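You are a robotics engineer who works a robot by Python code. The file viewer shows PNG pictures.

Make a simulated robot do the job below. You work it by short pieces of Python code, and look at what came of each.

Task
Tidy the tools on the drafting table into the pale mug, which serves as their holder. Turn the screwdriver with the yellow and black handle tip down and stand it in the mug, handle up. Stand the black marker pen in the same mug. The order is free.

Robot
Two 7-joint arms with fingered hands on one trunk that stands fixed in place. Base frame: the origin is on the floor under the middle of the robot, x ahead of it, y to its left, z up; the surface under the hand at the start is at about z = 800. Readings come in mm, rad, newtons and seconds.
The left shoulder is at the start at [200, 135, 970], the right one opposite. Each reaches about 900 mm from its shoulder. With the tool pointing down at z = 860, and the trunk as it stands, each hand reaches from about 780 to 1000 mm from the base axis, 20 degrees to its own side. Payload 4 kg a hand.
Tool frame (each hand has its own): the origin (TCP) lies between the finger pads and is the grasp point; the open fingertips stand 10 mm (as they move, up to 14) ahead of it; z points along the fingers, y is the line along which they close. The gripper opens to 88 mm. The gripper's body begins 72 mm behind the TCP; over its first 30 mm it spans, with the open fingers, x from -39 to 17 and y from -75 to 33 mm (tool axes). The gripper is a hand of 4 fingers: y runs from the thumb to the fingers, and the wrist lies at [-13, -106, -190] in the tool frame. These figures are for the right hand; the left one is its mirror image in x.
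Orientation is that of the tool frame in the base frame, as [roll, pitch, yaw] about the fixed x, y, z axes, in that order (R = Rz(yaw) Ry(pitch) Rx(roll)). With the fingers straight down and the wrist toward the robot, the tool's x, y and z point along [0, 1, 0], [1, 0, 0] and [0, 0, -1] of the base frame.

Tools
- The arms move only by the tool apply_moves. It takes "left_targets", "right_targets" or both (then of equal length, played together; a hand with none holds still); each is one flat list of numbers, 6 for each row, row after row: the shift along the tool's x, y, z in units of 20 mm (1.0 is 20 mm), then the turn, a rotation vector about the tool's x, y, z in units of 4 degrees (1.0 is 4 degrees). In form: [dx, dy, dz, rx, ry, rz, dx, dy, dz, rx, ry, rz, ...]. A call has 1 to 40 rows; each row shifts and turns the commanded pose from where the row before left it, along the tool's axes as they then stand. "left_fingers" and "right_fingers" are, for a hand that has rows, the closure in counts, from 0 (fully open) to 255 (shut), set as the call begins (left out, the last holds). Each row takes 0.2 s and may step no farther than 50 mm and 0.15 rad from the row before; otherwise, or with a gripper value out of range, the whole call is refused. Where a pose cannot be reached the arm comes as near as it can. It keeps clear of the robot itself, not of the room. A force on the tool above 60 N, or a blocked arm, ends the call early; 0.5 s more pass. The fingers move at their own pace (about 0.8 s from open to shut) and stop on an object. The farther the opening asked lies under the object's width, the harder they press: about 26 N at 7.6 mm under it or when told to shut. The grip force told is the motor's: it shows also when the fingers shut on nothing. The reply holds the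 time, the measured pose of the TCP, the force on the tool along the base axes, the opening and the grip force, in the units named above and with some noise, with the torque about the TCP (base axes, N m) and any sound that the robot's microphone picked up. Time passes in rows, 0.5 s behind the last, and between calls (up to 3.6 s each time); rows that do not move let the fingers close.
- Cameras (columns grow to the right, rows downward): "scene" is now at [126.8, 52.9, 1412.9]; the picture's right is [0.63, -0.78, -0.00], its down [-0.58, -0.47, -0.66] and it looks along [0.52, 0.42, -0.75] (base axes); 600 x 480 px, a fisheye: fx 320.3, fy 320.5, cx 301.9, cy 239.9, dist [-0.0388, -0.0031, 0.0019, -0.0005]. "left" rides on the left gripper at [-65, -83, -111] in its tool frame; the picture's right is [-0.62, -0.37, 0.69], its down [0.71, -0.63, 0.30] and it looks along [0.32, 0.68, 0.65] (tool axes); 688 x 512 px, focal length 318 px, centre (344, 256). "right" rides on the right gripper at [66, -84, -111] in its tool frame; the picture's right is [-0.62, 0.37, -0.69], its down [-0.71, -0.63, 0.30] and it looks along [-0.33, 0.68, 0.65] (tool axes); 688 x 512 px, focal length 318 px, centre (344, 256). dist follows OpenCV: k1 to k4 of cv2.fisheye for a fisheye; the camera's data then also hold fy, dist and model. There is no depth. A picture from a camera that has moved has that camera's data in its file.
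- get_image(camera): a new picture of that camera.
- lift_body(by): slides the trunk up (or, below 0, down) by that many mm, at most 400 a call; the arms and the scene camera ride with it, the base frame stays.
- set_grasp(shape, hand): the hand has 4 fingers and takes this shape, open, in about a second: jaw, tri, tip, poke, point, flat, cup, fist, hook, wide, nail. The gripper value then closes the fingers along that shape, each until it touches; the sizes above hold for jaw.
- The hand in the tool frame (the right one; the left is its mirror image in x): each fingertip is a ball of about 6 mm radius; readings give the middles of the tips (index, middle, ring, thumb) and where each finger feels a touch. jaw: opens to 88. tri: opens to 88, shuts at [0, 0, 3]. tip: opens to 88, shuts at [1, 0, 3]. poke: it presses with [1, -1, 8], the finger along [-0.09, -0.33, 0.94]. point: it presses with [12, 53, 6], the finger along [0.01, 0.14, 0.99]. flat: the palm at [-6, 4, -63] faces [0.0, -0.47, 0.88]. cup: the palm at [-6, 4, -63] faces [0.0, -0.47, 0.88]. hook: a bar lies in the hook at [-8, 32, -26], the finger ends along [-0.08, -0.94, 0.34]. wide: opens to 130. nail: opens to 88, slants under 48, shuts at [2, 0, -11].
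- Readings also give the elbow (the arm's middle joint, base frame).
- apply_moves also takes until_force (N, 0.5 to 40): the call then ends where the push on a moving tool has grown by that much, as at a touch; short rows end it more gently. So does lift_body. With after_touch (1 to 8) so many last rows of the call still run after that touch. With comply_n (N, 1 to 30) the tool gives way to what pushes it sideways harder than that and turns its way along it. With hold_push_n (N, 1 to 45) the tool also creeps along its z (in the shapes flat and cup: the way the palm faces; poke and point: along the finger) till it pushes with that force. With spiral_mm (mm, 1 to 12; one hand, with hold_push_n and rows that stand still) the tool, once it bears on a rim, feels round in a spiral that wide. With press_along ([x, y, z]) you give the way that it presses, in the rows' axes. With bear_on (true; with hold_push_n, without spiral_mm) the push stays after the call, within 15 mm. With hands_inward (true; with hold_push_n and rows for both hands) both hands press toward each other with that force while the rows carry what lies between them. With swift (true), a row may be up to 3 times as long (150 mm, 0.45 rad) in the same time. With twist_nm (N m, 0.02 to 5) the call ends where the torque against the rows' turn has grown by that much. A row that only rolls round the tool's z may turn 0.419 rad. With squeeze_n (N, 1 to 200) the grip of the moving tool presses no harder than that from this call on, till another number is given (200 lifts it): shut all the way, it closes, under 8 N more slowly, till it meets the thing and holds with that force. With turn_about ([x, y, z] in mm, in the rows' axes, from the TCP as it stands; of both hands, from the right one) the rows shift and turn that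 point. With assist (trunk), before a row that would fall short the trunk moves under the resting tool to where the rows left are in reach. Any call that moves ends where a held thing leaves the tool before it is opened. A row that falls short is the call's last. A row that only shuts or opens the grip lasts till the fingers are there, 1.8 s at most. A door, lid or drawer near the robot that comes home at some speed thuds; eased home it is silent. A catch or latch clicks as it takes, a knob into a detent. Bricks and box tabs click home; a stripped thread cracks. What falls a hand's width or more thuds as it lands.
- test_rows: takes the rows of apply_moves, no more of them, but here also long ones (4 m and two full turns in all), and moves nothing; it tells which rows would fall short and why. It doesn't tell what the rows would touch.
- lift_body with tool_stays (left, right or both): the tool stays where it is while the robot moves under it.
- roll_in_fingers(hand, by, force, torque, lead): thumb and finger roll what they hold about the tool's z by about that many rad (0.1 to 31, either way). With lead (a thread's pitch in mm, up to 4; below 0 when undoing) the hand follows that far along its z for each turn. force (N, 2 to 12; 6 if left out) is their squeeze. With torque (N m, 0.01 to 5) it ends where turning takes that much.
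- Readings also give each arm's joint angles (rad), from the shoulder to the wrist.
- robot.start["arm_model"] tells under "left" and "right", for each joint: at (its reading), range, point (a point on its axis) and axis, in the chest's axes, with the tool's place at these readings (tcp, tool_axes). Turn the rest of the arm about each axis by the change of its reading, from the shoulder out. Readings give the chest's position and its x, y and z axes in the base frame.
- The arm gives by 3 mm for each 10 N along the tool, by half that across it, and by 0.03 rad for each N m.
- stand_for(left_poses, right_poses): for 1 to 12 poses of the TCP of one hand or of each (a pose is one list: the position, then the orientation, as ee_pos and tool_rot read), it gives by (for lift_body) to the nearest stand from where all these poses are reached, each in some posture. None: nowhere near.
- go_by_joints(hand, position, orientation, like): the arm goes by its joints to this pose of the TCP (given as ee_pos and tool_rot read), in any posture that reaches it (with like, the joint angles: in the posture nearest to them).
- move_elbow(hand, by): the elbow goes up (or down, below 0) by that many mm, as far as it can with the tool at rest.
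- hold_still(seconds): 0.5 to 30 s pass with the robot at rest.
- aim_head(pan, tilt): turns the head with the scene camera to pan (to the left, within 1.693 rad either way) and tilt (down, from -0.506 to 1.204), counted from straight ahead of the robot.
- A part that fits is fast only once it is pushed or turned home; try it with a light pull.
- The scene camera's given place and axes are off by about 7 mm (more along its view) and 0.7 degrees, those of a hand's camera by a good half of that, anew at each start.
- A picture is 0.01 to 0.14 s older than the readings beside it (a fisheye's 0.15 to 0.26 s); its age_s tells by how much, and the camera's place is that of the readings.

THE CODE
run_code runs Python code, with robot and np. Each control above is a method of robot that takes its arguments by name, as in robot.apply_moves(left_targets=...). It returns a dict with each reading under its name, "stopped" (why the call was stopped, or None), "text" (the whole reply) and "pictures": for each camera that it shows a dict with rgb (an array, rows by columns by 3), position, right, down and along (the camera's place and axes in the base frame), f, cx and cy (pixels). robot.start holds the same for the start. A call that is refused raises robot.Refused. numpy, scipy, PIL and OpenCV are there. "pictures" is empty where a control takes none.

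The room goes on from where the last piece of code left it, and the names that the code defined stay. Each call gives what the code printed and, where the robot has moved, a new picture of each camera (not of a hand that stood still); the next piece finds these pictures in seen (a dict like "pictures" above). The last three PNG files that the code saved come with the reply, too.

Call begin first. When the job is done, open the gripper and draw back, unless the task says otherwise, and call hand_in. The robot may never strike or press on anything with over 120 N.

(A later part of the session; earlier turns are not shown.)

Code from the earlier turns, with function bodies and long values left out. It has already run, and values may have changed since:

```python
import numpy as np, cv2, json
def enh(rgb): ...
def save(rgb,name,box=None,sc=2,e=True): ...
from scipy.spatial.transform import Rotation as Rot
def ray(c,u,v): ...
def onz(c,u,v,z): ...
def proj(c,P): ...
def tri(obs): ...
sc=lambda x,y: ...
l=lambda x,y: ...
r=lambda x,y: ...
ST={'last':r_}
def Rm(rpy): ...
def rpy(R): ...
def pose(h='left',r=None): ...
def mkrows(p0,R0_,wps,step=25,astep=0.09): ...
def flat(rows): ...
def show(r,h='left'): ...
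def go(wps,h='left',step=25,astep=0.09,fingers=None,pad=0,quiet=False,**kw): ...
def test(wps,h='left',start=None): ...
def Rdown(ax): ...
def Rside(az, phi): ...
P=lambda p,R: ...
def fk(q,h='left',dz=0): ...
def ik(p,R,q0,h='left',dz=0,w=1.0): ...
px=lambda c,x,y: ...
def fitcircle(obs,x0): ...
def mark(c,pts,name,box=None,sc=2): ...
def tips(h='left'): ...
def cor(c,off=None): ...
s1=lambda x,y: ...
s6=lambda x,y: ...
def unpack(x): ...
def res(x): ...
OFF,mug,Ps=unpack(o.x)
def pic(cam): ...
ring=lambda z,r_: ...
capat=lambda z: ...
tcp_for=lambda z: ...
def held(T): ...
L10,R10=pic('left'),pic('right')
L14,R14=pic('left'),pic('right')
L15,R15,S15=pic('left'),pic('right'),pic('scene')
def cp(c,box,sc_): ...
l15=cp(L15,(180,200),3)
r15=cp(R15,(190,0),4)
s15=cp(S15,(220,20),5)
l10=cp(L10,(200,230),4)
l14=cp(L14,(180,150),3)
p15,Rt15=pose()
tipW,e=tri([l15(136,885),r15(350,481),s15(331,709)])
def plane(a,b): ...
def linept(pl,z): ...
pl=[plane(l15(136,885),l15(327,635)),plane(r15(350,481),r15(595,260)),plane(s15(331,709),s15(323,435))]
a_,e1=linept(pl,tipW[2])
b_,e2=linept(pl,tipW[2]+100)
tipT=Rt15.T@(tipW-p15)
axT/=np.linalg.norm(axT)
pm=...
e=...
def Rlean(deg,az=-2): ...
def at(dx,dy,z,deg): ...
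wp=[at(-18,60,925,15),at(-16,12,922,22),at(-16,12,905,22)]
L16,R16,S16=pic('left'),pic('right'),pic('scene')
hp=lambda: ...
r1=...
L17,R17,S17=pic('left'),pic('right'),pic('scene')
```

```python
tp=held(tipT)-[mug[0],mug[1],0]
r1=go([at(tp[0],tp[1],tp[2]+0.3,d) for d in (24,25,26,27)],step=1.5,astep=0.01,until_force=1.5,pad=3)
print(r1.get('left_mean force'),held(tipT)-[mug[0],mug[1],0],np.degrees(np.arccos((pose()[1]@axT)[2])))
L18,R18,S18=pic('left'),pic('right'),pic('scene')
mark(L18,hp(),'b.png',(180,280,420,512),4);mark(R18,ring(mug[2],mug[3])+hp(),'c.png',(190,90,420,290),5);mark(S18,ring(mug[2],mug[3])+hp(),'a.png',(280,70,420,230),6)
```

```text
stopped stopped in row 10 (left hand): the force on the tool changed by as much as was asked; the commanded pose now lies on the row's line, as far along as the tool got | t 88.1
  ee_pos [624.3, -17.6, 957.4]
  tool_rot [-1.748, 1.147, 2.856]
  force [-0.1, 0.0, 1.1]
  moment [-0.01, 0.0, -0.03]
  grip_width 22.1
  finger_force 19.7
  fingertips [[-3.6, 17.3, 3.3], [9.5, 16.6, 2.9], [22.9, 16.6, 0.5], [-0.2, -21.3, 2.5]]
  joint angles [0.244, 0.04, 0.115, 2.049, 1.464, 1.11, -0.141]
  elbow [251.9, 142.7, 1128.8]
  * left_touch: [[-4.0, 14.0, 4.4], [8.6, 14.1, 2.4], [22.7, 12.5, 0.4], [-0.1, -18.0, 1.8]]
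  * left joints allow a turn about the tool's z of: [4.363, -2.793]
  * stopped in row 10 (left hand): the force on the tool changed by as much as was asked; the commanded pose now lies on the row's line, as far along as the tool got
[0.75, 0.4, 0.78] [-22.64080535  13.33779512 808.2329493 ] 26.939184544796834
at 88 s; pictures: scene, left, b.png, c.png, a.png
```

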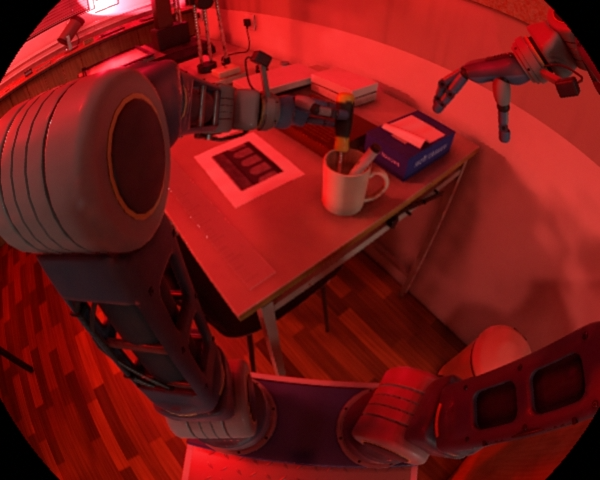

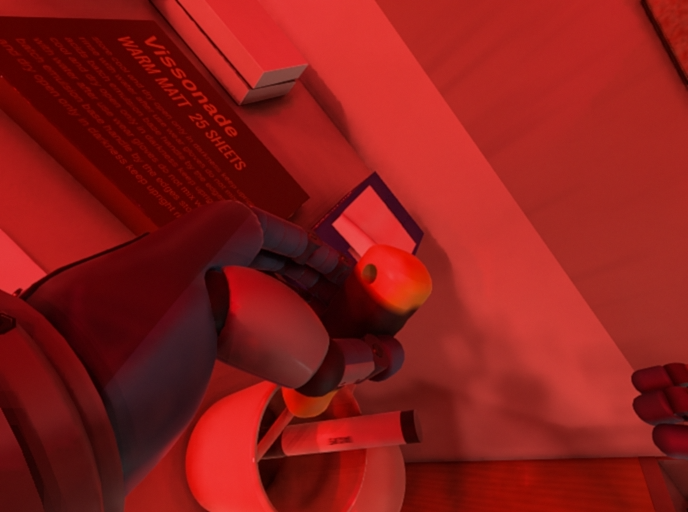

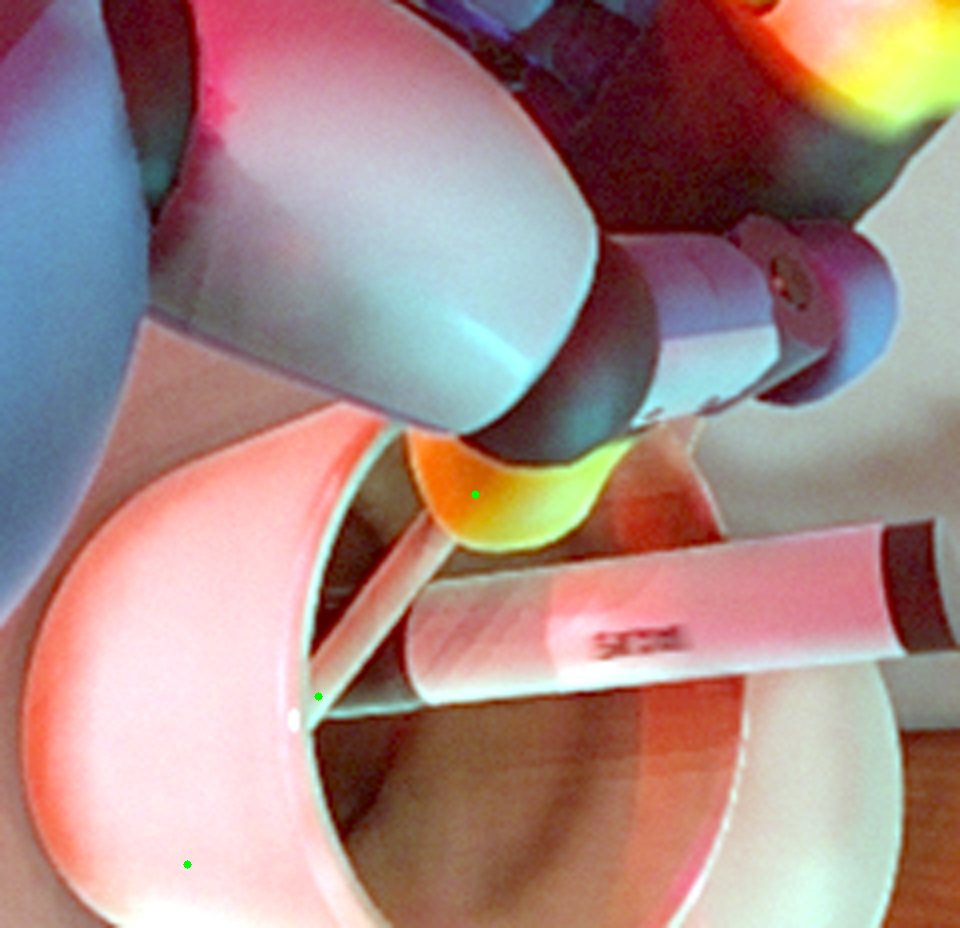

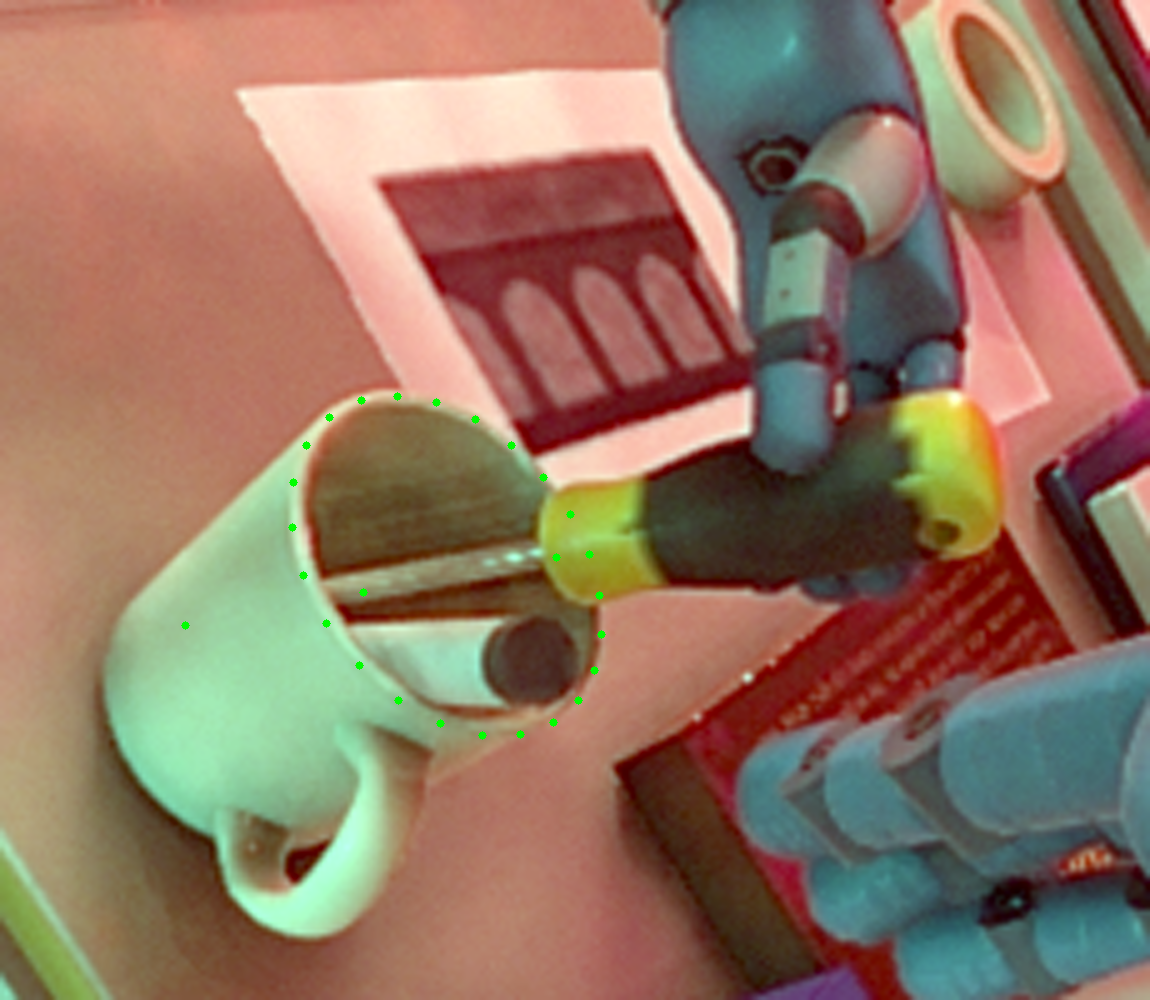

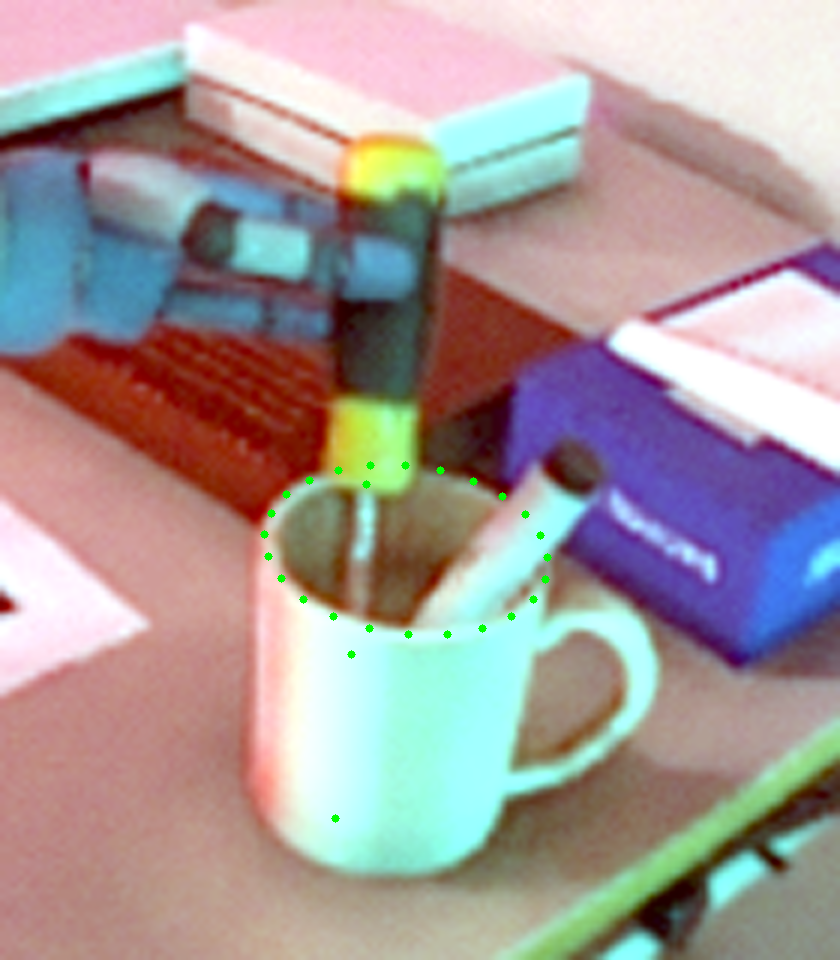

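```python
for c in (165,145,120):
    r1=robot.apply_moves(left_targets=[0]*6*3,left_fingers=c); ST['last']=r1
    print(c,r1['left_grip_width'],r1['left_finger_force'],r1.get('left_touch'),r1.get('left_mean force'),r1['stopped'])
show(r1)
L19,R19,S19=pic('left'),pic('right'),pic('scene')
mark(L19,hp(),'b.png',(180,200,480,512),3);mark(R19,ring(mug[2],mug[3])+hp(),'c.png',(190,90,420,290),5);mark(S19,ring(mug[2],mug[3])+hp(),'a.png',(280,70,420,230),6)
```

```text
165 31.7 0.1 None [0.18, -0.12, 0.11] None
145 36.3 0.0 None [-0.42, -0.04, 0.2] None
120 45.6 0.2 None [-0.2, 0.08, 0.26] None
stopped None | t 91.7
  ee_pos [624.1, -17.6, 957.2]
  tool_rot [-1.748, 1.147, 2.856]
  force [0.6, 0.8, -0.1]
  moment [-0.01, -0.02, -0.01]
  grip_width 45.6
  finger_force 0.2
  fingertips [[-4.7, 28.2, 3.8], [9.3, 29.3, 2.5], [22.9, 28.3, -0.5], [0.0, -29.5, 3.1]]
  joint angles [0.244, 0.04, 0.113, 2.049, 1.464, 1.11, -0.141]
  elbow [251.9, 142.7, 1128.8]
  * left joints allow a turn about the tool's z of: [4.363, -2.793]
at 92 s; pictures: scene, left, b.png, c.png, a.png
```

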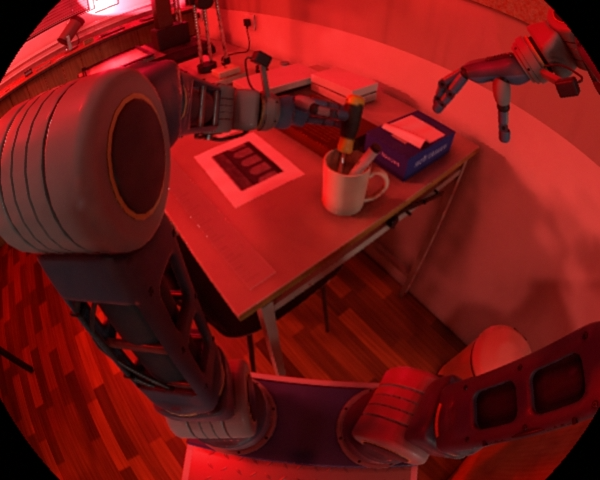

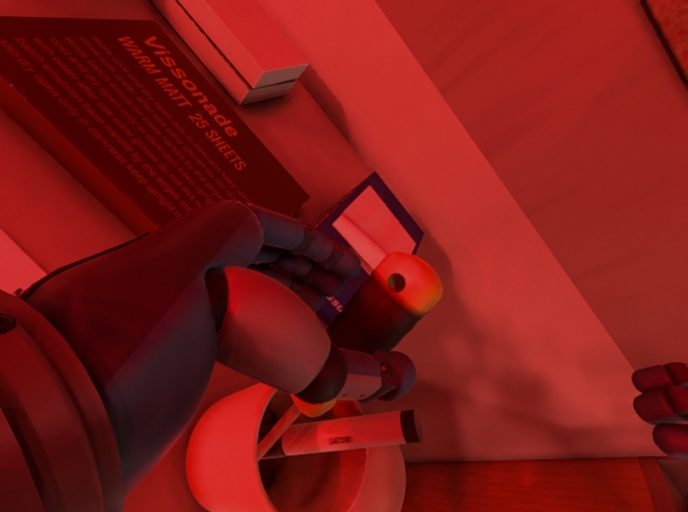

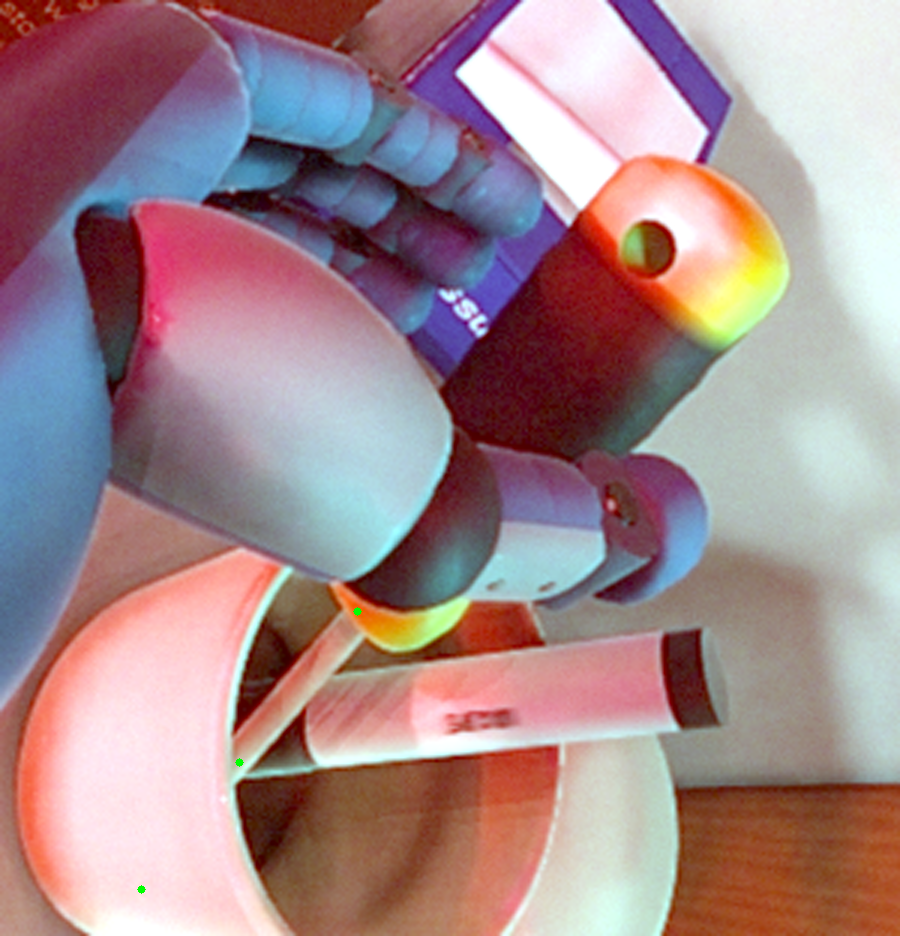

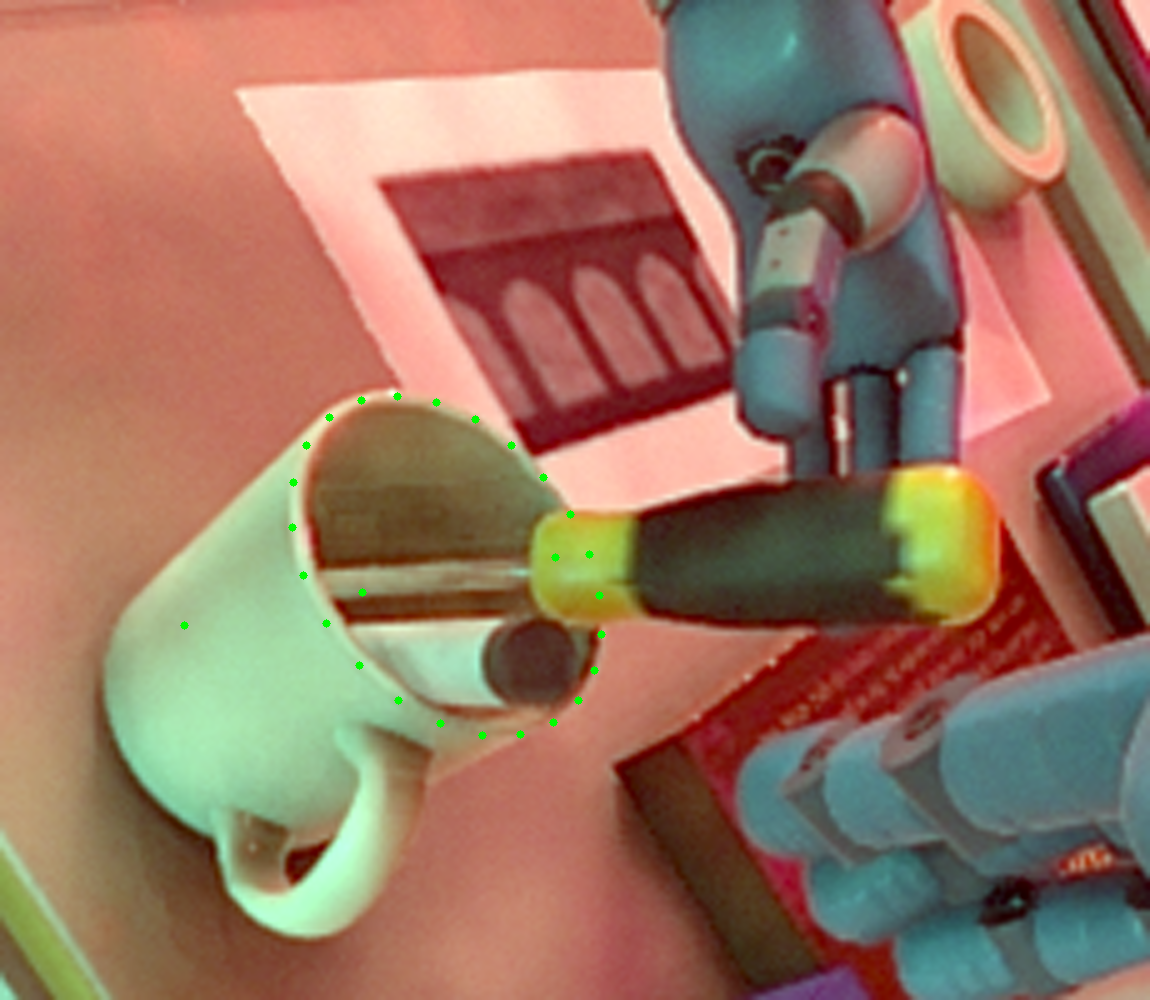

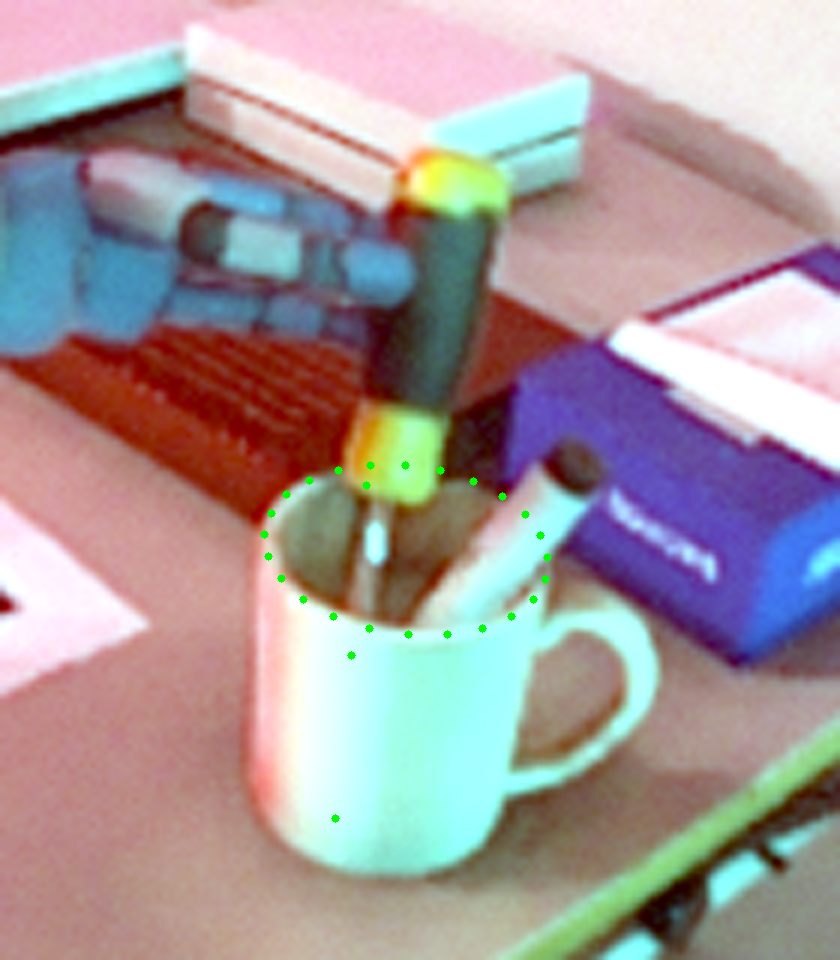

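```python
p,R=pose()
r1=go([(p-R[:,2]*50,R)],step=6,fingers=95,until_force=3,quiet=True);print(r1['stopped'])
r1=go([(p-R[:,2]*90+[0,0,40],R),([600,110,1060],Rside(-100,25))],step=12,astep=0.06,fingers=0)
Ra=pic('right')
r1=robot.hold_still(seconds=8);ST['last']=r1;print([ln for ln in r1['text'].split('\n') if 'sound' in ln or 'heard' in ln])
L20,R20,S20=pic('left'),pic('right'),pic('scene')
print('change in mug region',np.abs(cv2.GaussianBlur(Ra['rgb'][...,0].astype(float),(5,5),0)-cv2.GaussianBlur(R20['rgb'][...,0].astype(float),(5,5),0))[160:280,200:400].max())
save(L20['rgb'],'b.png',(200,230,560,512),3);mark(R20,ring(mug[2],mug[3]),'c.png',(190,90,420,290),5);mark(S20,ring(mug[2],mug[3]),'a.png',(280,70,420,230),6)
```

```text
None
stopped None | t 97.5
  ee_pos [599.5, 110.4, 1059.7]
  tool_rot [-3.14, 1.14, 1.4]
  force [0.1, 0.3, -0.3]
  moment [0.01, -0.01, 0.03]
  grip_width 81.6
  finger_force 0.1
  fingertips [[-5.6, 49.3, 2.1], [8.0, 49.3, 3.6], [22.8, 50.0, -0.4], [0.6, -50.4, 1.5]]
  joint angles [0.426, 0.019, -0.054, 1.674, 1.237, 1.494, -0.372]
  elbow [237.5, 156.1, 1127.5]
  * left joints allow a turn about the tool's z of: [2.618, -1.571]
[]
change in mug region 7.72265625
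at 106 s; pictures: scene, left, b.png, c.png, a.png
```

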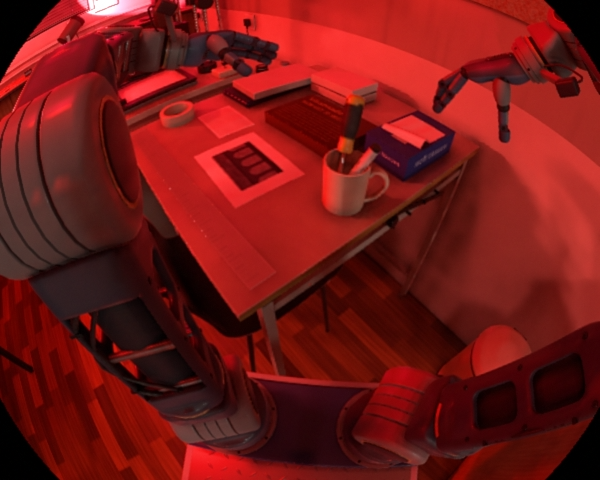

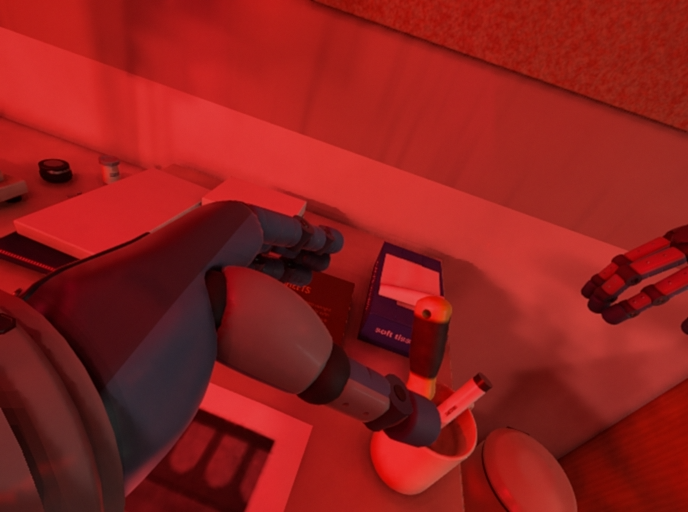

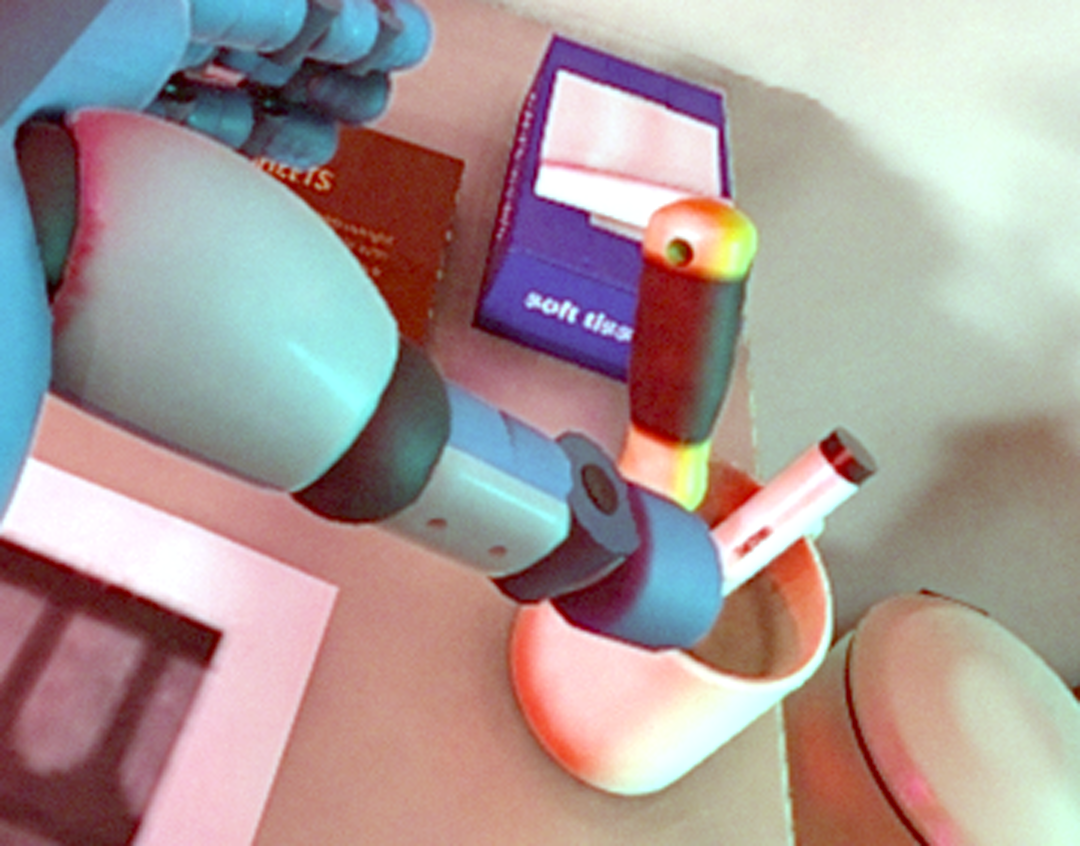

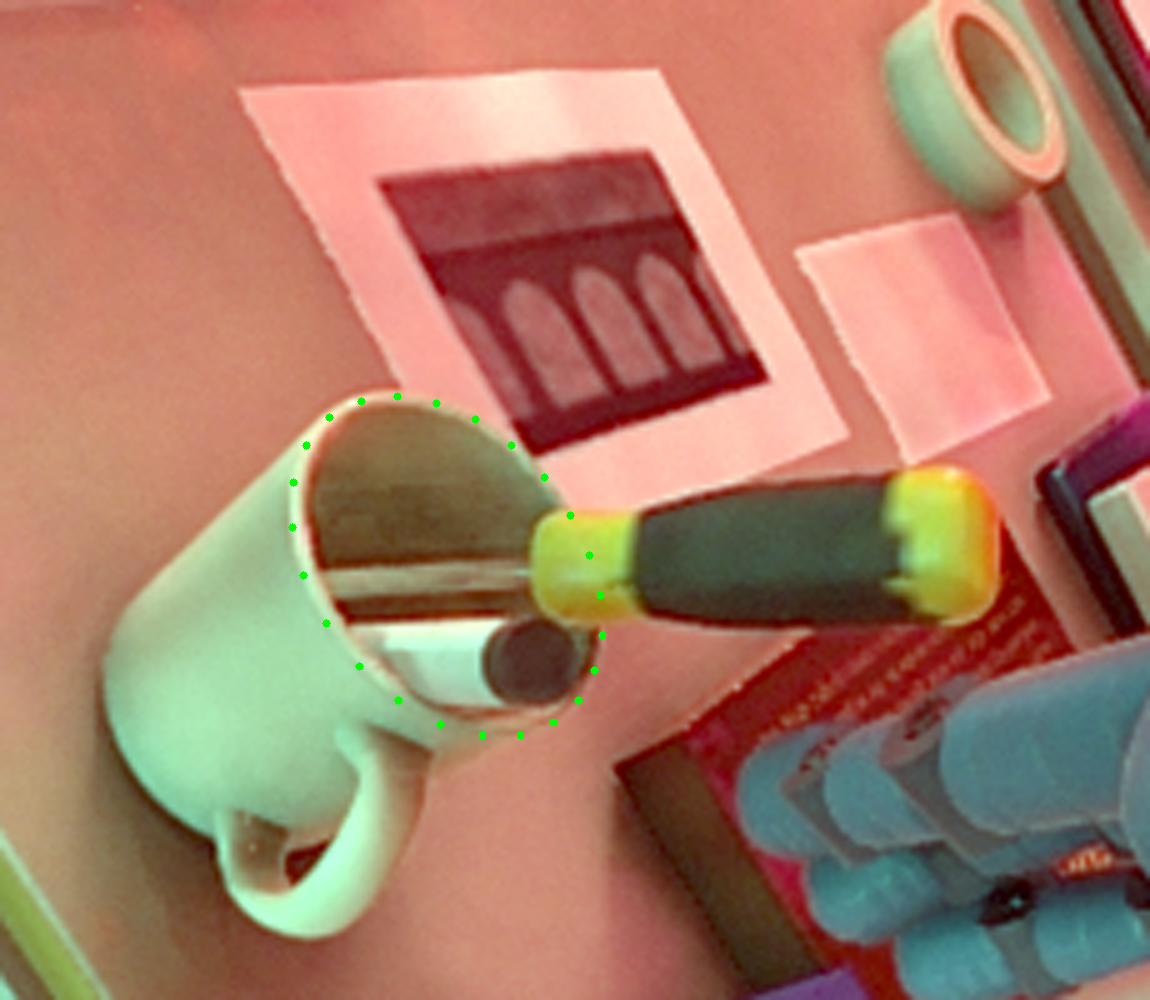

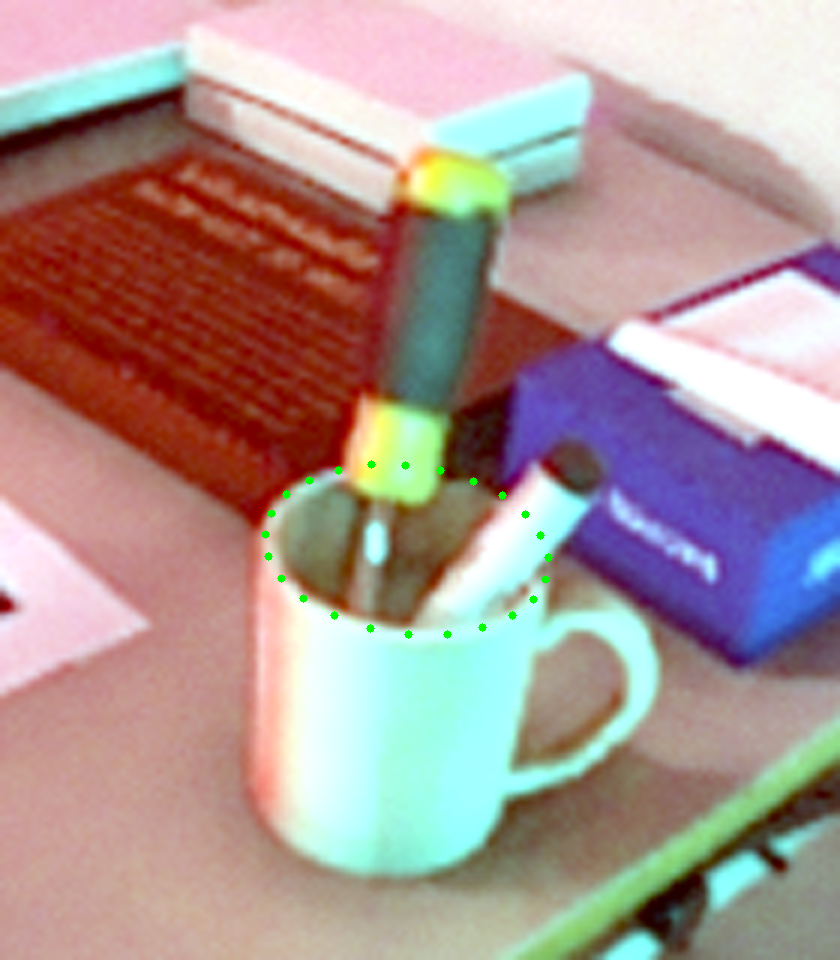

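```python
l20=cp(L20,(200,230),3);r20=cp(R20,(190,90),5);s20=cp(S20,(280,70),6)
pl=[plane(l20(703,225),l20(662,480)),plane(r20(330,583),r20(945,545)),plane(s20(369,610),s20(455,180))]
a_,e1=linept(pl,860);b_,e2=linept(pl,960);d=(b_-a_)/np.linalg.norm(b_-a_)
top,e=tri([l20(704,218),r20(975,543),s20(458,168)])
print('screwdriver lean',np.degrees(np.arccos(d[2])).round(1),e1,e2,'top',top,e,'tip rel mug',(top-d*201-[mug[0],mug[1],0]).round(1))
old=np.array([[670.9,40.5],[692.5,302.1]]);new=np.array([[643.8,47.2],onz(*r20(661,69),800)[:2]])
ang=lambda v:np.degrees(np.arctan2(*(v[1]-v[0])[::-1]))
print('print centre shift',np.linalg.norm(new.mean(0)-old.mean(0)).round(1),'turn',(ang(new)-ang(old)).round(1))
r1=go([([560,200,1050],Rdown(60))],step=20,astep=0.08,quiet=True)
r1=robot.lift_body(by=150);ST['last']=r1;print(r1['stopped'],r1['left_ee_pos'],r1['right_ee_pos'],r1['left_grip_width'],r1['right_grip_width'])
S21=pic('scene');save(S21['rgb'],'a.png',(130,60,470,360),3)
```

```text
screwdriver lean 28.7 [-1.4  1.8 -2.3] [-1.   1.3 -1.7] top [636.5 -38.  981.3] [1.5, 1.5, 2.0] tip rel mug [-26.6  19.4 804.9]
print centre shift 16.2 turn -5.4
None [560.1, 200.6, 1199.0] [519.8, -189.3, 1179.0] 81.6 87.5
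at 115 s; pictures: scene, right, left, a.png
```

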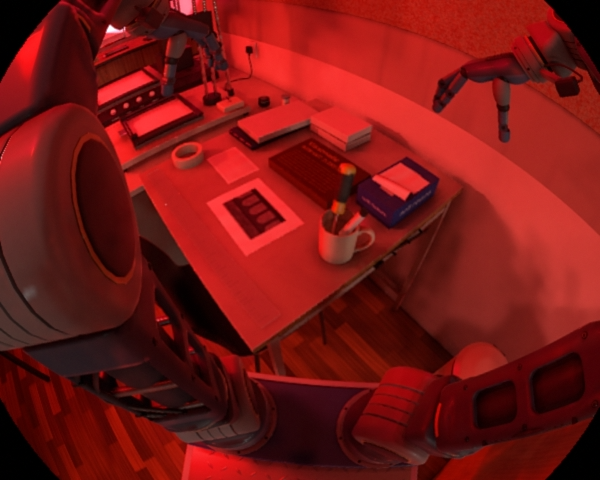

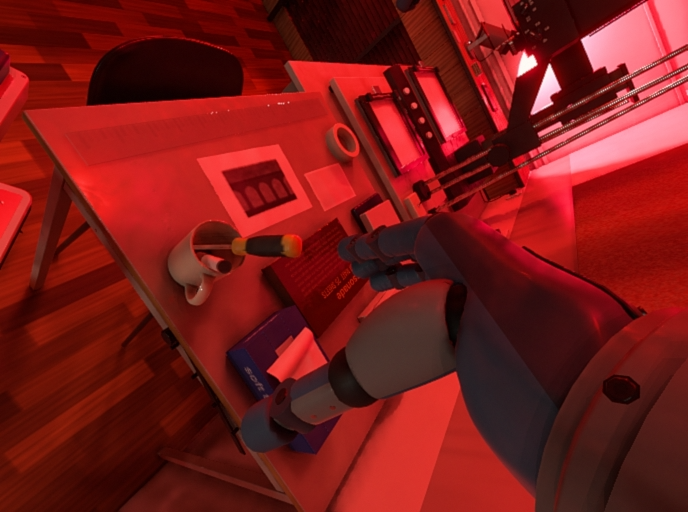

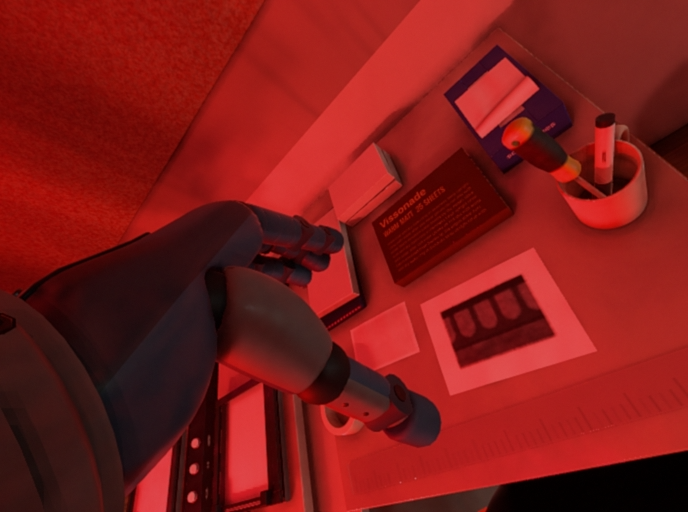

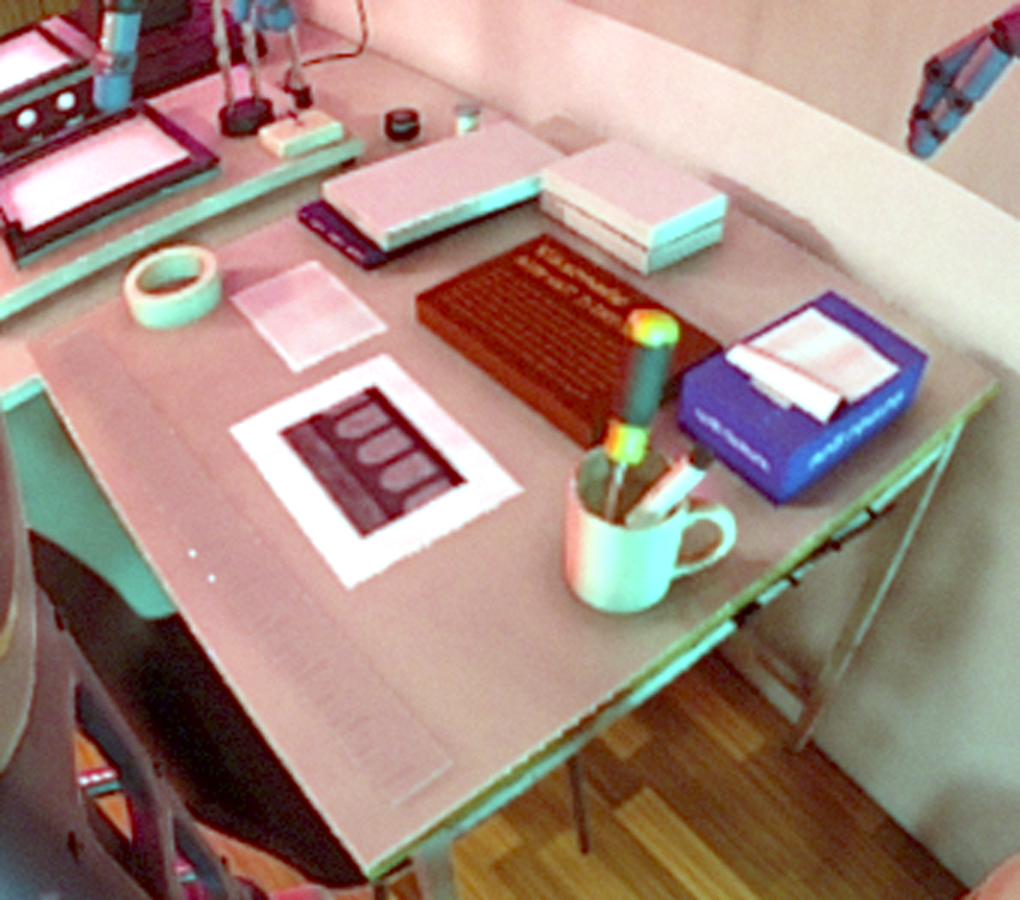

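Request:
hand_in()

```text
Handed in.
```

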